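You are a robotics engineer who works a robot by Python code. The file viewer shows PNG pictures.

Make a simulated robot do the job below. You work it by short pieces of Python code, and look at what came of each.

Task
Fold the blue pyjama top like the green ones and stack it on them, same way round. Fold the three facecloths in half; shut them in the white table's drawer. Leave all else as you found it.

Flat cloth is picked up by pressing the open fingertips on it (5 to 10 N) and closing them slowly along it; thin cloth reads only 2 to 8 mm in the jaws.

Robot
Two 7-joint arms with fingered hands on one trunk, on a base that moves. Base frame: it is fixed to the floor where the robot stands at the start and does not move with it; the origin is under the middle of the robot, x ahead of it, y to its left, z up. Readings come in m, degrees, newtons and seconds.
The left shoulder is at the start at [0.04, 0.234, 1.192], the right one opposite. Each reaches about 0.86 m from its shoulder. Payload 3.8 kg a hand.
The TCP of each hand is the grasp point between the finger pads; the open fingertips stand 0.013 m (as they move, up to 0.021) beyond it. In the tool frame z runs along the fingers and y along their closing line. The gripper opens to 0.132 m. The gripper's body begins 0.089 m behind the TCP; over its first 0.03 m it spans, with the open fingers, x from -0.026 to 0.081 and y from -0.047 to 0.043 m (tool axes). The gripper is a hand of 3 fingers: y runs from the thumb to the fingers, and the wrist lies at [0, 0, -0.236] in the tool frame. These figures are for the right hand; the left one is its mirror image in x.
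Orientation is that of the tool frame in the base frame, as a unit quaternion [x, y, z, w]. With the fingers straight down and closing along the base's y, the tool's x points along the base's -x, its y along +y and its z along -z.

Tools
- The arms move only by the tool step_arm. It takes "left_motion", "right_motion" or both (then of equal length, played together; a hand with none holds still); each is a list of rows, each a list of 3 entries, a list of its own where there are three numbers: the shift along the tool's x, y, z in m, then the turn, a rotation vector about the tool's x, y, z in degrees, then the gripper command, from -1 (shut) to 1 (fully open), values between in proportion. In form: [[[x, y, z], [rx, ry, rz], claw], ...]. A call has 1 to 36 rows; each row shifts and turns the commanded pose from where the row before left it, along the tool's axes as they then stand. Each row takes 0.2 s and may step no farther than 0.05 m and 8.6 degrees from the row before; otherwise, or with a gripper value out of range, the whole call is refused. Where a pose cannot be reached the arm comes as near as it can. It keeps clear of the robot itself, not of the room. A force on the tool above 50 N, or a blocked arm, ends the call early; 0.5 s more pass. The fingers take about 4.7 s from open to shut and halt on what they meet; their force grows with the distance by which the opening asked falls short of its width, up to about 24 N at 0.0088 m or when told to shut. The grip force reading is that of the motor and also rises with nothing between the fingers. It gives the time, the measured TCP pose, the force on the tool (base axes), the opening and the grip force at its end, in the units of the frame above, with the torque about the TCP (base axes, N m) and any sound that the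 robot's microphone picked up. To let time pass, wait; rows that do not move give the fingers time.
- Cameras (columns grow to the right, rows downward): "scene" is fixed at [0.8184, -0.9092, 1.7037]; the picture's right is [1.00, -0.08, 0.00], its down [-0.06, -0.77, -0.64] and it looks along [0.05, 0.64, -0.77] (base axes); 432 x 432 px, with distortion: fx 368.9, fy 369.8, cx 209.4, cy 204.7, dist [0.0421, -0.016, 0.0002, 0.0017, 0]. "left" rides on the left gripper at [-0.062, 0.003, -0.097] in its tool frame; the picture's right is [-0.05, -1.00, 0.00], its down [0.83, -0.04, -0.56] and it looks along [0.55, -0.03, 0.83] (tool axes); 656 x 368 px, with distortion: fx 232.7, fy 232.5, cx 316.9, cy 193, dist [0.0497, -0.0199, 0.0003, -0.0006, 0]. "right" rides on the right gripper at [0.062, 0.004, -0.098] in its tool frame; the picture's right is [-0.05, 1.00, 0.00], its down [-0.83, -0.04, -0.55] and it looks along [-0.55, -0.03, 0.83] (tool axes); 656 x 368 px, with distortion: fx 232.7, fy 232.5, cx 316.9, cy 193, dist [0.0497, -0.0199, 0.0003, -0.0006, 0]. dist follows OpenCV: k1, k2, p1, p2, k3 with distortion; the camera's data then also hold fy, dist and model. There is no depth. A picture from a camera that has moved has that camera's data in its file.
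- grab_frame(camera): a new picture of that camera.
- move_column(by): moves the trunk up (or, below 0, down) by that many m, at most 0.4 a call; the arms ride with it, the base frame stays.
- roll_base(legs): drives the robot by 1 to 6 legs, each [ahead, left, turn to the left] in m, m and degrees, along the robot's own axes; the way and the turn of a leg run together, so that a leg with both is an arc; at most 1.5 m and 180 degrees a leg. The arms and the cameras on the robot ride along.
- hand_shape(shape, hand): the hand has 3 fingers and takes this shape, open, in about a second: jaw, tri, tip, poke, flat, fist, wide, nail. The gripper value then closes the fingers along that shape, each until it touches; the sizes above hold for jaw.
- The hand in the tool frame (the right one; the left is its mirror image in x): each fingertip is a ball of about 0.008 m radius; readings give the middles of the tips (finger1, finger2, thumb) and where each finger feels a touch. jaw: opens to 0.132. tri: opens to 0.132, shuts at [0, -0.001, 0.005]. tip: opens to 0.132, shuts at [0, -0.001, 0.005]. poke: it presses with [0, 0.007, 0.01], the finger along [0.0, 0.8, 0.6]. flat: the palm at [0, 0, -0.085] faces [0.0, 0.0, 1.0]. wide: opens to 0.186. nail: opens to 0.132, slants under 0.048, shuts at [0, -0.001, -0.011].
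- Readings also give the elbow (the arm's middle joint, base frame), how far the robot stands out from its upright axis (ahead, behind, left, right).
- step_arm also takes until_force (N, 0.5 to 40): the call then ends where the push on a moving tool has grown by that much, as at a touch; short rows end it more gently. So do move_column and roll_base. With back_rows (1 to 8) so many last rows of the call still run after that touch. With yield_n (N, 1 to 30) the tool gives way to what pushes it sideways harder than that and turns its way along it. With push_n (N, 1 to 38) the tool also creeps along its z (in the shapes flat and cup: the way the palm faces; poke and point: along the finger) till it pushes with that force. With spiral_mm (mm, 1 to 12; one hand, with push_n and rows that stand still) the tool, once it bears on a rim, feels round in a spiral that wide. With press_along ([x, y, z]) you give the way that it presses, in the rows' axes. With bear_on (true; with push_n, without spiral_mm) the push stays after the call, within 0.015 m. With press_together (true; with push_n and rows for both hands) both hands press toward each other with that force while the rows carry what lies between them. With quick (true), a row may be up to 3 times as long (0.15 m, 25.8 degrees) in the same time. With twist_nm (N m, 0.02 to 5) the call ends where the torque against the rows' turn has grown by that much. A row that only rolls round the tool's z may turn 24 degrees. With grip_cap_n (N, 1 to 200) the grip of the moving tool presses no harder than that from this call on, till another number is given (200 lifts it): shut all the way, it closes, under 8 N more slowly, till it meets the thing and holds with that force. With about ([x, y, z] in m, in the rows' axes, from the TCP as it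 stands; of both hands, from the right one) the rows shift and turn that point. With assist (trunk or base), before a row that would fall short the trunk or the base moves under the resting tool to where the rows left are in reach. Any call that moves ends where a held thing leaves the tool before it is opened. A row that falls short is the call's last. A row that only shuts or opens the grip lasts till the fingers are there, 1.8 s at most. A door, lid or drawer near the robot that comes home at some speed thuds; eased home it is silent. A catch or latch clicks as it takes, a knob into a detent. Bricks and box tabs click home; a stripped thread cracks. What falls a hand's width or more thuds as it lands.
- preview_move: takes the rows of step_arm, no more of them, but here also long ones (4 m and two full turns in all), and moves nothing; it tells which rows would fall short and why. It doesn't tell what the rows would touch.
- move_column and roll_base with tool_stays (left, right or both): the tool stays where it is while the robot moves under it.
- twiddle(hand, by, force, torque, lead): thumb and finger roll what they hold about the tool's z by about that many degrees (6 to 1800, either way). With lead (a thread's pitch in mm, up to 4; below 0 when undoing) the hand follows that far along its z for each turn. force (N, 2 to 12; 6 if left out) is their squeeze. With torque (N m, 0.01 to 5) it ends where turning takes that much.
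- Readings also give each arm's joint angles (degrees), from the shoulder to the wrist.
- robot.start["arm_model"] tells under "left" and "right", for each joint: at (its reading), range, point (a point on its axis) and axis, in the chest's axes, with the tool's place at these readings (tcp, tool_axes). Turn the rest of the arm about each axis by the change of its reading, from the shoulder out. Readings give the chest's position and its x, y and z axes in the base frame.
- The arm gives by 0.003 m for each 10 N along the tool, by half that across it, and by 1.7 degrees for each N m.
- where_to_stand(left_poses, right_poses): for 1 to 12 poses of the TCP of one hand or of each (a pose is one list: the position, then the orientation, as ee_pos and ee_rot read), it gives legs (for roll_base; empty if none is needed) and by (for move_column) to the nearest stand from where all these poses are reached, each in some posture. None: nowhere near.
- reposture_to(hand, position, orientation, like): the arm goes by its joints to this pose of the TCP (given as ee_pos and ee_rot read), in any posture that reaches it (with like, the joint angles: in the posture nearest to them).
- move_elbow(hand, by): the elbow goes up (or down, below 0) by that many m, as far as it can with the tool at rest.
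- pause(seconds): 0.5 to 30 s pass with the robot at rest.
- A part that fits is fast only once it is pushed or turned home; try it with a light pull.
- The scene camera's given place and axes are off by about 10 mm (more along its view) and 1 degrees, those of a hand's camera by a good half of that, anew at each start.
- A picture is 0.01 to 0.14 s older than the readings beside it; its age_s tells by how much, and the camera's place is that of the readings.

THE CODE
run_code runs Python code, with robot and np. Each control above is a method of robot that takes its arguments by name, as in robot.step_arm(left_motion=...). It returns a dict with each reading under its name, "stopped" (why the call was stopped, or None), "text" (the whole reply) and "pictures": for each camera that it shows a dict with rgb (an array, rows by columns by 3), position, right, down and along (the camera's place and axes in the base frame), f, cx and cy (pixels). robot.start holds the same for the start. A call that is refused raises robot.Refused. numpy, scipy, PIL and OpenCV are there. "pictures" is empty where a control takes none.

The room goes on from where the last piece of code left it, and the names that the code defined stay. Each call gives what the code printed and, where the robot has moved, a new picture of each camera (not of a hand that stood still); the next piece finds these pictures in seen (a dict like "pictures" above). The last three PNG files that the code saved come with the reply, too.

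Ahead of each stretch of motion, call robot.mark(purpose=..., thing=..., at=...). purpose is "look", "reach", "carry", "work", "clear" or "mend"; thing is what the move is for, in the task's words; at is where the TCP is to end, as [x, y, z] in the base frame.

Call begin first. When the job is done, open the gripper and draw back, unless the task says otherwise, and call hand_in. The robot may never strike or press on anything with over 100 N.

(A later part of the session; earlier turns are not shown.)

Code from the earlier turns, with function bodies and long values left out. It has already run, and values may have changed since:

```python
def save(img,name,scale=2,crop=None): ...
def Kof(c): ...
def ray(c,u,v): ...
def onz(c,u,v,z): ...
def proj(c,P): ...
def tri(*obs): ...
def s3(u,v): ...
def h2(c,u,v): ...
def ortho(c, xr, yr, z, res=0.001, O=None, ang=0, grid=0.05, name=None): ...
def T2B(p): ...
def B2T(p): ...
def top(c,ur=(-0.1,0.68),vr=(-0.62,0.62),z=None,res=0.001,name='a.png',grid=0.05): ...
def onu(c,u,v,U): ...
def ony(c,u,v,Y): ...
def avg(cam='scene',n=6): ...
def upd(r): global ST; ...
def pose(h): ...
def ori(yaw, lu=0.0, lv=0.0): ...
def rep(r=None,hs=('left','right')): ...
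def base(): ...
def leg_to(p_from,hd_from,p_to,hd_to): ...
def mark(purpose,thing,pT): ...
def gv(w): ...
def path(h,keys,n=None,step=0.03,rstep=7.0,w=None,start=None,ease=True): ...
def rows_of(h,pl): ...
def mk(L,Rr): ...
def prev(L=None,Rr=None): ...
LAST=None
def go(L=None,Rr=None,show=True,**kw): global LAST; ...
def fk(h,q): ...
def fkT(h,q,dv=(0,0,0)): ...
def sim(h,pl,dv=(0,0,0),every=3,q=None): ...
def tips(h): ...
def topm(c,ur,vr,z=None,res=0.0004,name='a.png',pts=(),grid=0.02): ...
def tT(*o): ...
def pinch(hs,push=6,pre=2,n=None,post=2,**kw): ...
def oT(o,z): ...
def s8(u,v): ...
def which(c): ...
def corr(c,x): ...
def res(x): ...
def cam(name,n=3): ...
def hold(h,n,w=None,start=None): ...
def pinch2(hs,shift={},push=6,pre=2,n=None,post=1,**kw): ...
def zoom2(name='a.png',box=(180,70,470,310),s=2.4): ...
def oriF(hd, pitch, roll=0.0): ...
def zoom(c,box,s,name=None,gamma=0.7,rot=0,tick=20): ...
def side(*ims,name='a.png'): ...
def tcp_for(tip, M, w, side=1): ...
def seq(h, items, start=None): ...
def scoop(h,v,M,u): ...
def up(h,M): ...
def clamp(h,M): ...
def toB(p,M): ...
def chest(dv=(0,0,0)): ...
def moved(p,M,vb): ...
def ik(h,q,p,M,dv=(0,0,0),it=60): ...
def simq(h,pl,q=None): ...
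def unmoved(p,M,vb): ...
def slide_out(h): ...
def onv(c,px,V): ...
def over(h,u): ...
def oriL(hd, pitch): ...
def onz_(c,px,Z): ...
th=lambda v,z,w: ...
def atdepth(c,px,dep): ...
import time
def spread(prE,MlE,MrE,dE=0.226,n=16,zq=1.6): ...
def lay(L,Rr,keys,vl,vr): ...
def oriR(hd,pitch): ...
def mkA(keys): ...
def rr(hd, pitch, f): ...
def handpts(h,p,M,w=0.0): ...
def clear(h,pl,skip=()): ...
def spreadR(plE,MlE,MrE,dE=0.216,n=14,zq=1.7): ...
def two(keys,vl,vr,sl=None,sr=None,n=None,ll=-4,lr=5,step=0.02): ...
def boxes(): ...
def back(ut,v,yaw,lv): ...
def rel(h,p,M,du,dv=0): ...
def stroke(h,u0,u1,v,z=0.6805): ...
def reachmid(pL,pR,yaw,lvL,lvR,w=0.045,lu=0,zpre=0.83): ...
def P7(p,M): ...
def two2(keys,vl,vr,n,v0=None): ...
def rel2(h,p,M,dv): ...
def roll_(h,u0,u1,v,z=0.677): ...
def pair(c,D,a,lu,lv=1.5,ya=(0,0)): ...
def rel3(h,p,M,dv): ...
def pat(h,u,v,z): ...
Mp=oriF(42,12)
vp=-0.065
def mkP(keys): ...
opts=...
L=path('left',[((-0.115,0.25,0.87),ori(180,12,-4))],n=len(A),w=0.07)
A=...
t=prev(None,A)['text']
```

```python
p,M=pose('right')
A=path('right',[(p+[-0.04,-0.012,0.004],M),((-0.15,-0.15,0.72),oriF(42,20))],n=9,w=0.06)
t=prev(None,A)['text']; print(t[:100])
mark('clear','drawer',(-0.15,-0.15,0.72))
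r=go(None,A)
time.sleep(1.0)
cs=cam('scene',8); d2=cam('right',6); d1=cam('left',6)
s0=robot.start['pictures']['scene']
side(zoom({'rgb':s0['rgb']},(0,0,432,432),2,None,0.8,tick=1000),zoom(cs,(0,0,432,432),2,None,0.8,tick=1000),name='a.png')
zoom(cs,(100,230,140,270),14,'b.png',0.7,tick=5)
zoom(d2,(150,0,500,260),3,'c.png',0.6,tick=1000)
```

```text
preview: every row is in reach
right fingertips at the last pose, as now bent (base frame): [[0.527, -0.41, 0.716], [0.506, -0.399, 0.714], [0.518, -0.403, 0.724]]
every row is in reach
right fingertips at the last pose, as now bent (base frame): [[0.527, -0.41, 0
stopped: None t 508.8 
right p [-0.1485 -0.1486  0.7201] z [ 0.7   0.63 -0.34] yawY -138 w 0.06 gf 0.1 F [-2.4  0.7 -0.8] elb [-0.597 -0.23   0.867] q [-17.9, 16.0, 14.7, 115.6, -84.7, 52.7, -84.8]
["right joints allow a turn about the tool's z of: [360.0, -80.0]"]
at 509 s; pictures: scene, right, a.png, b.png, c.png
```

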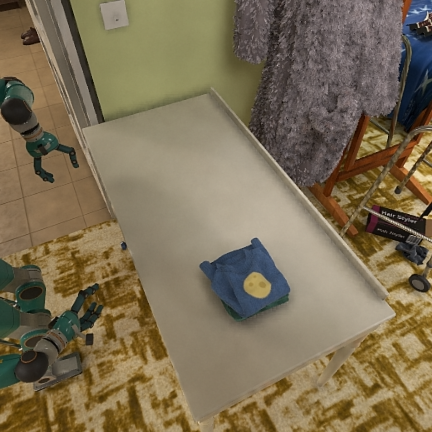

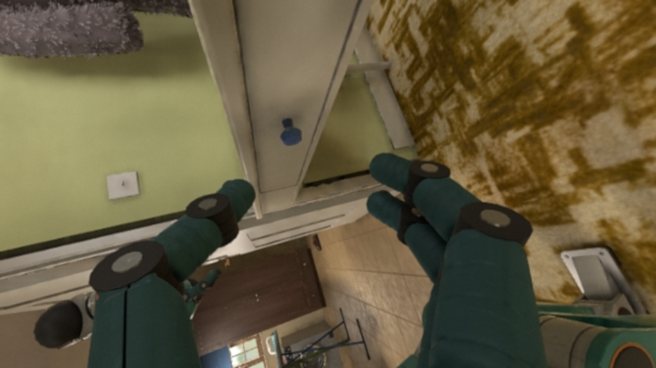

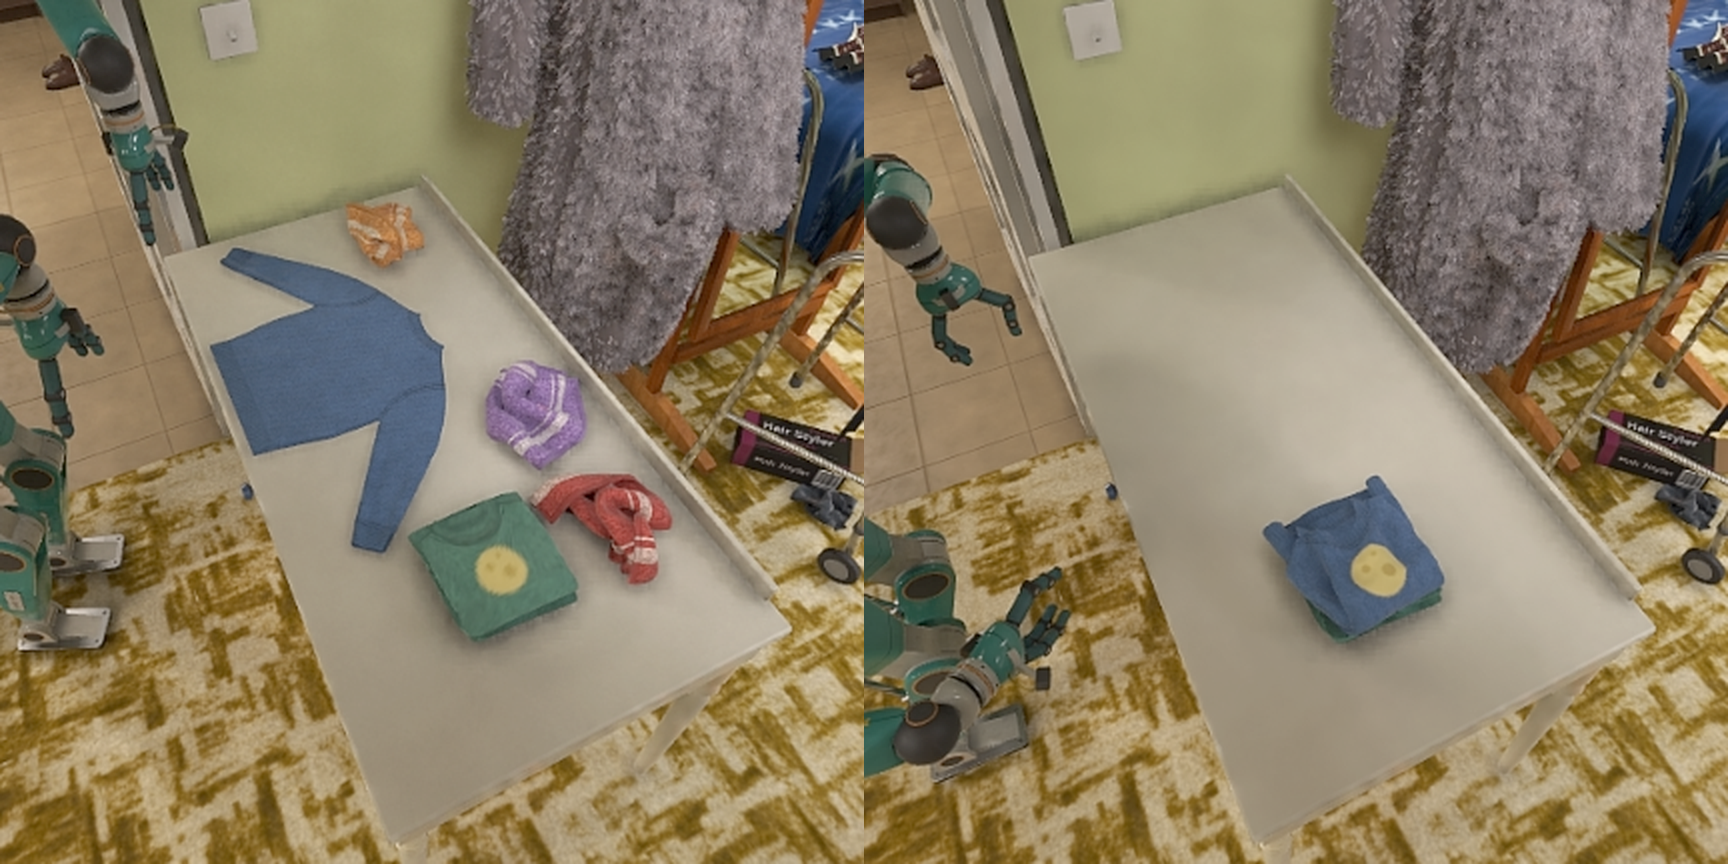

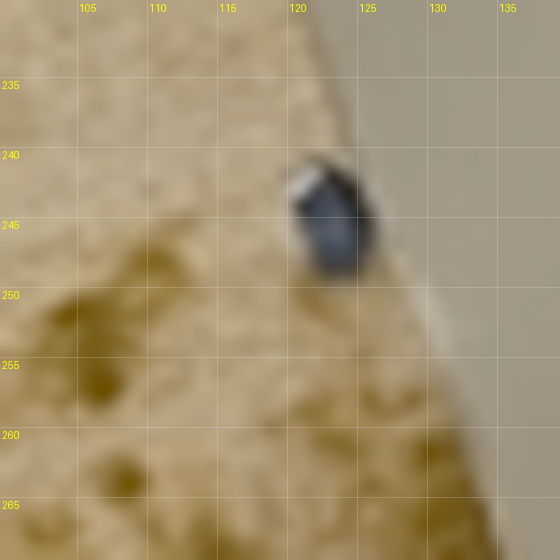

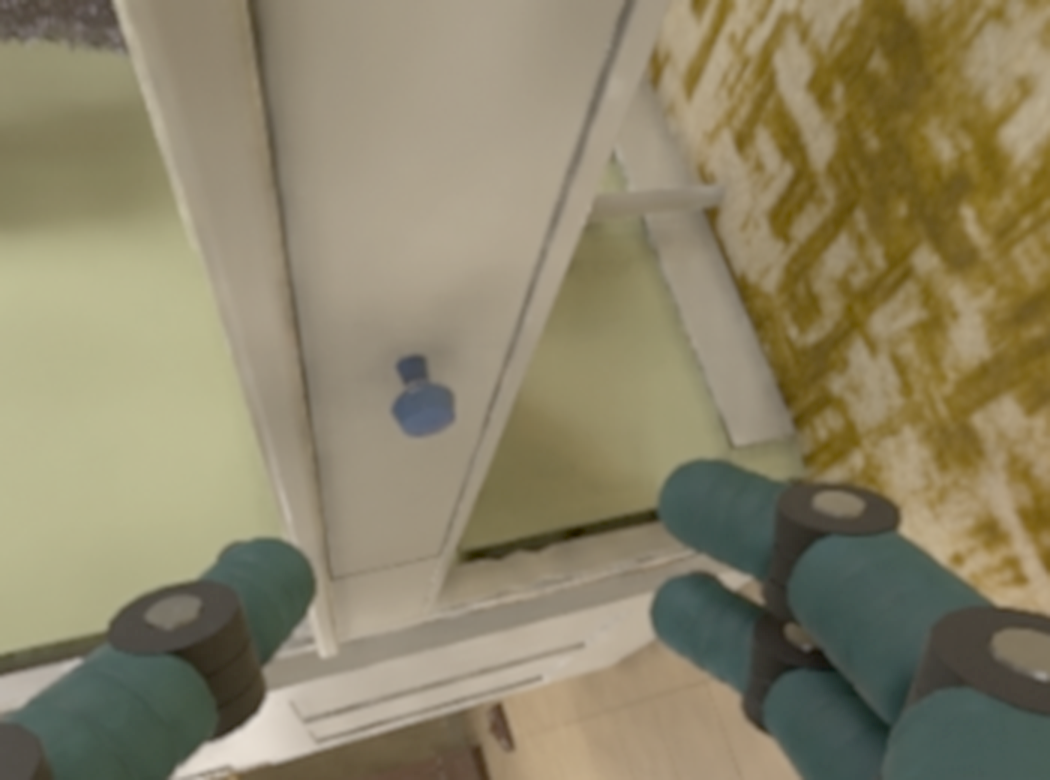

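Request:
hand_in()

```text
Handed in.
```

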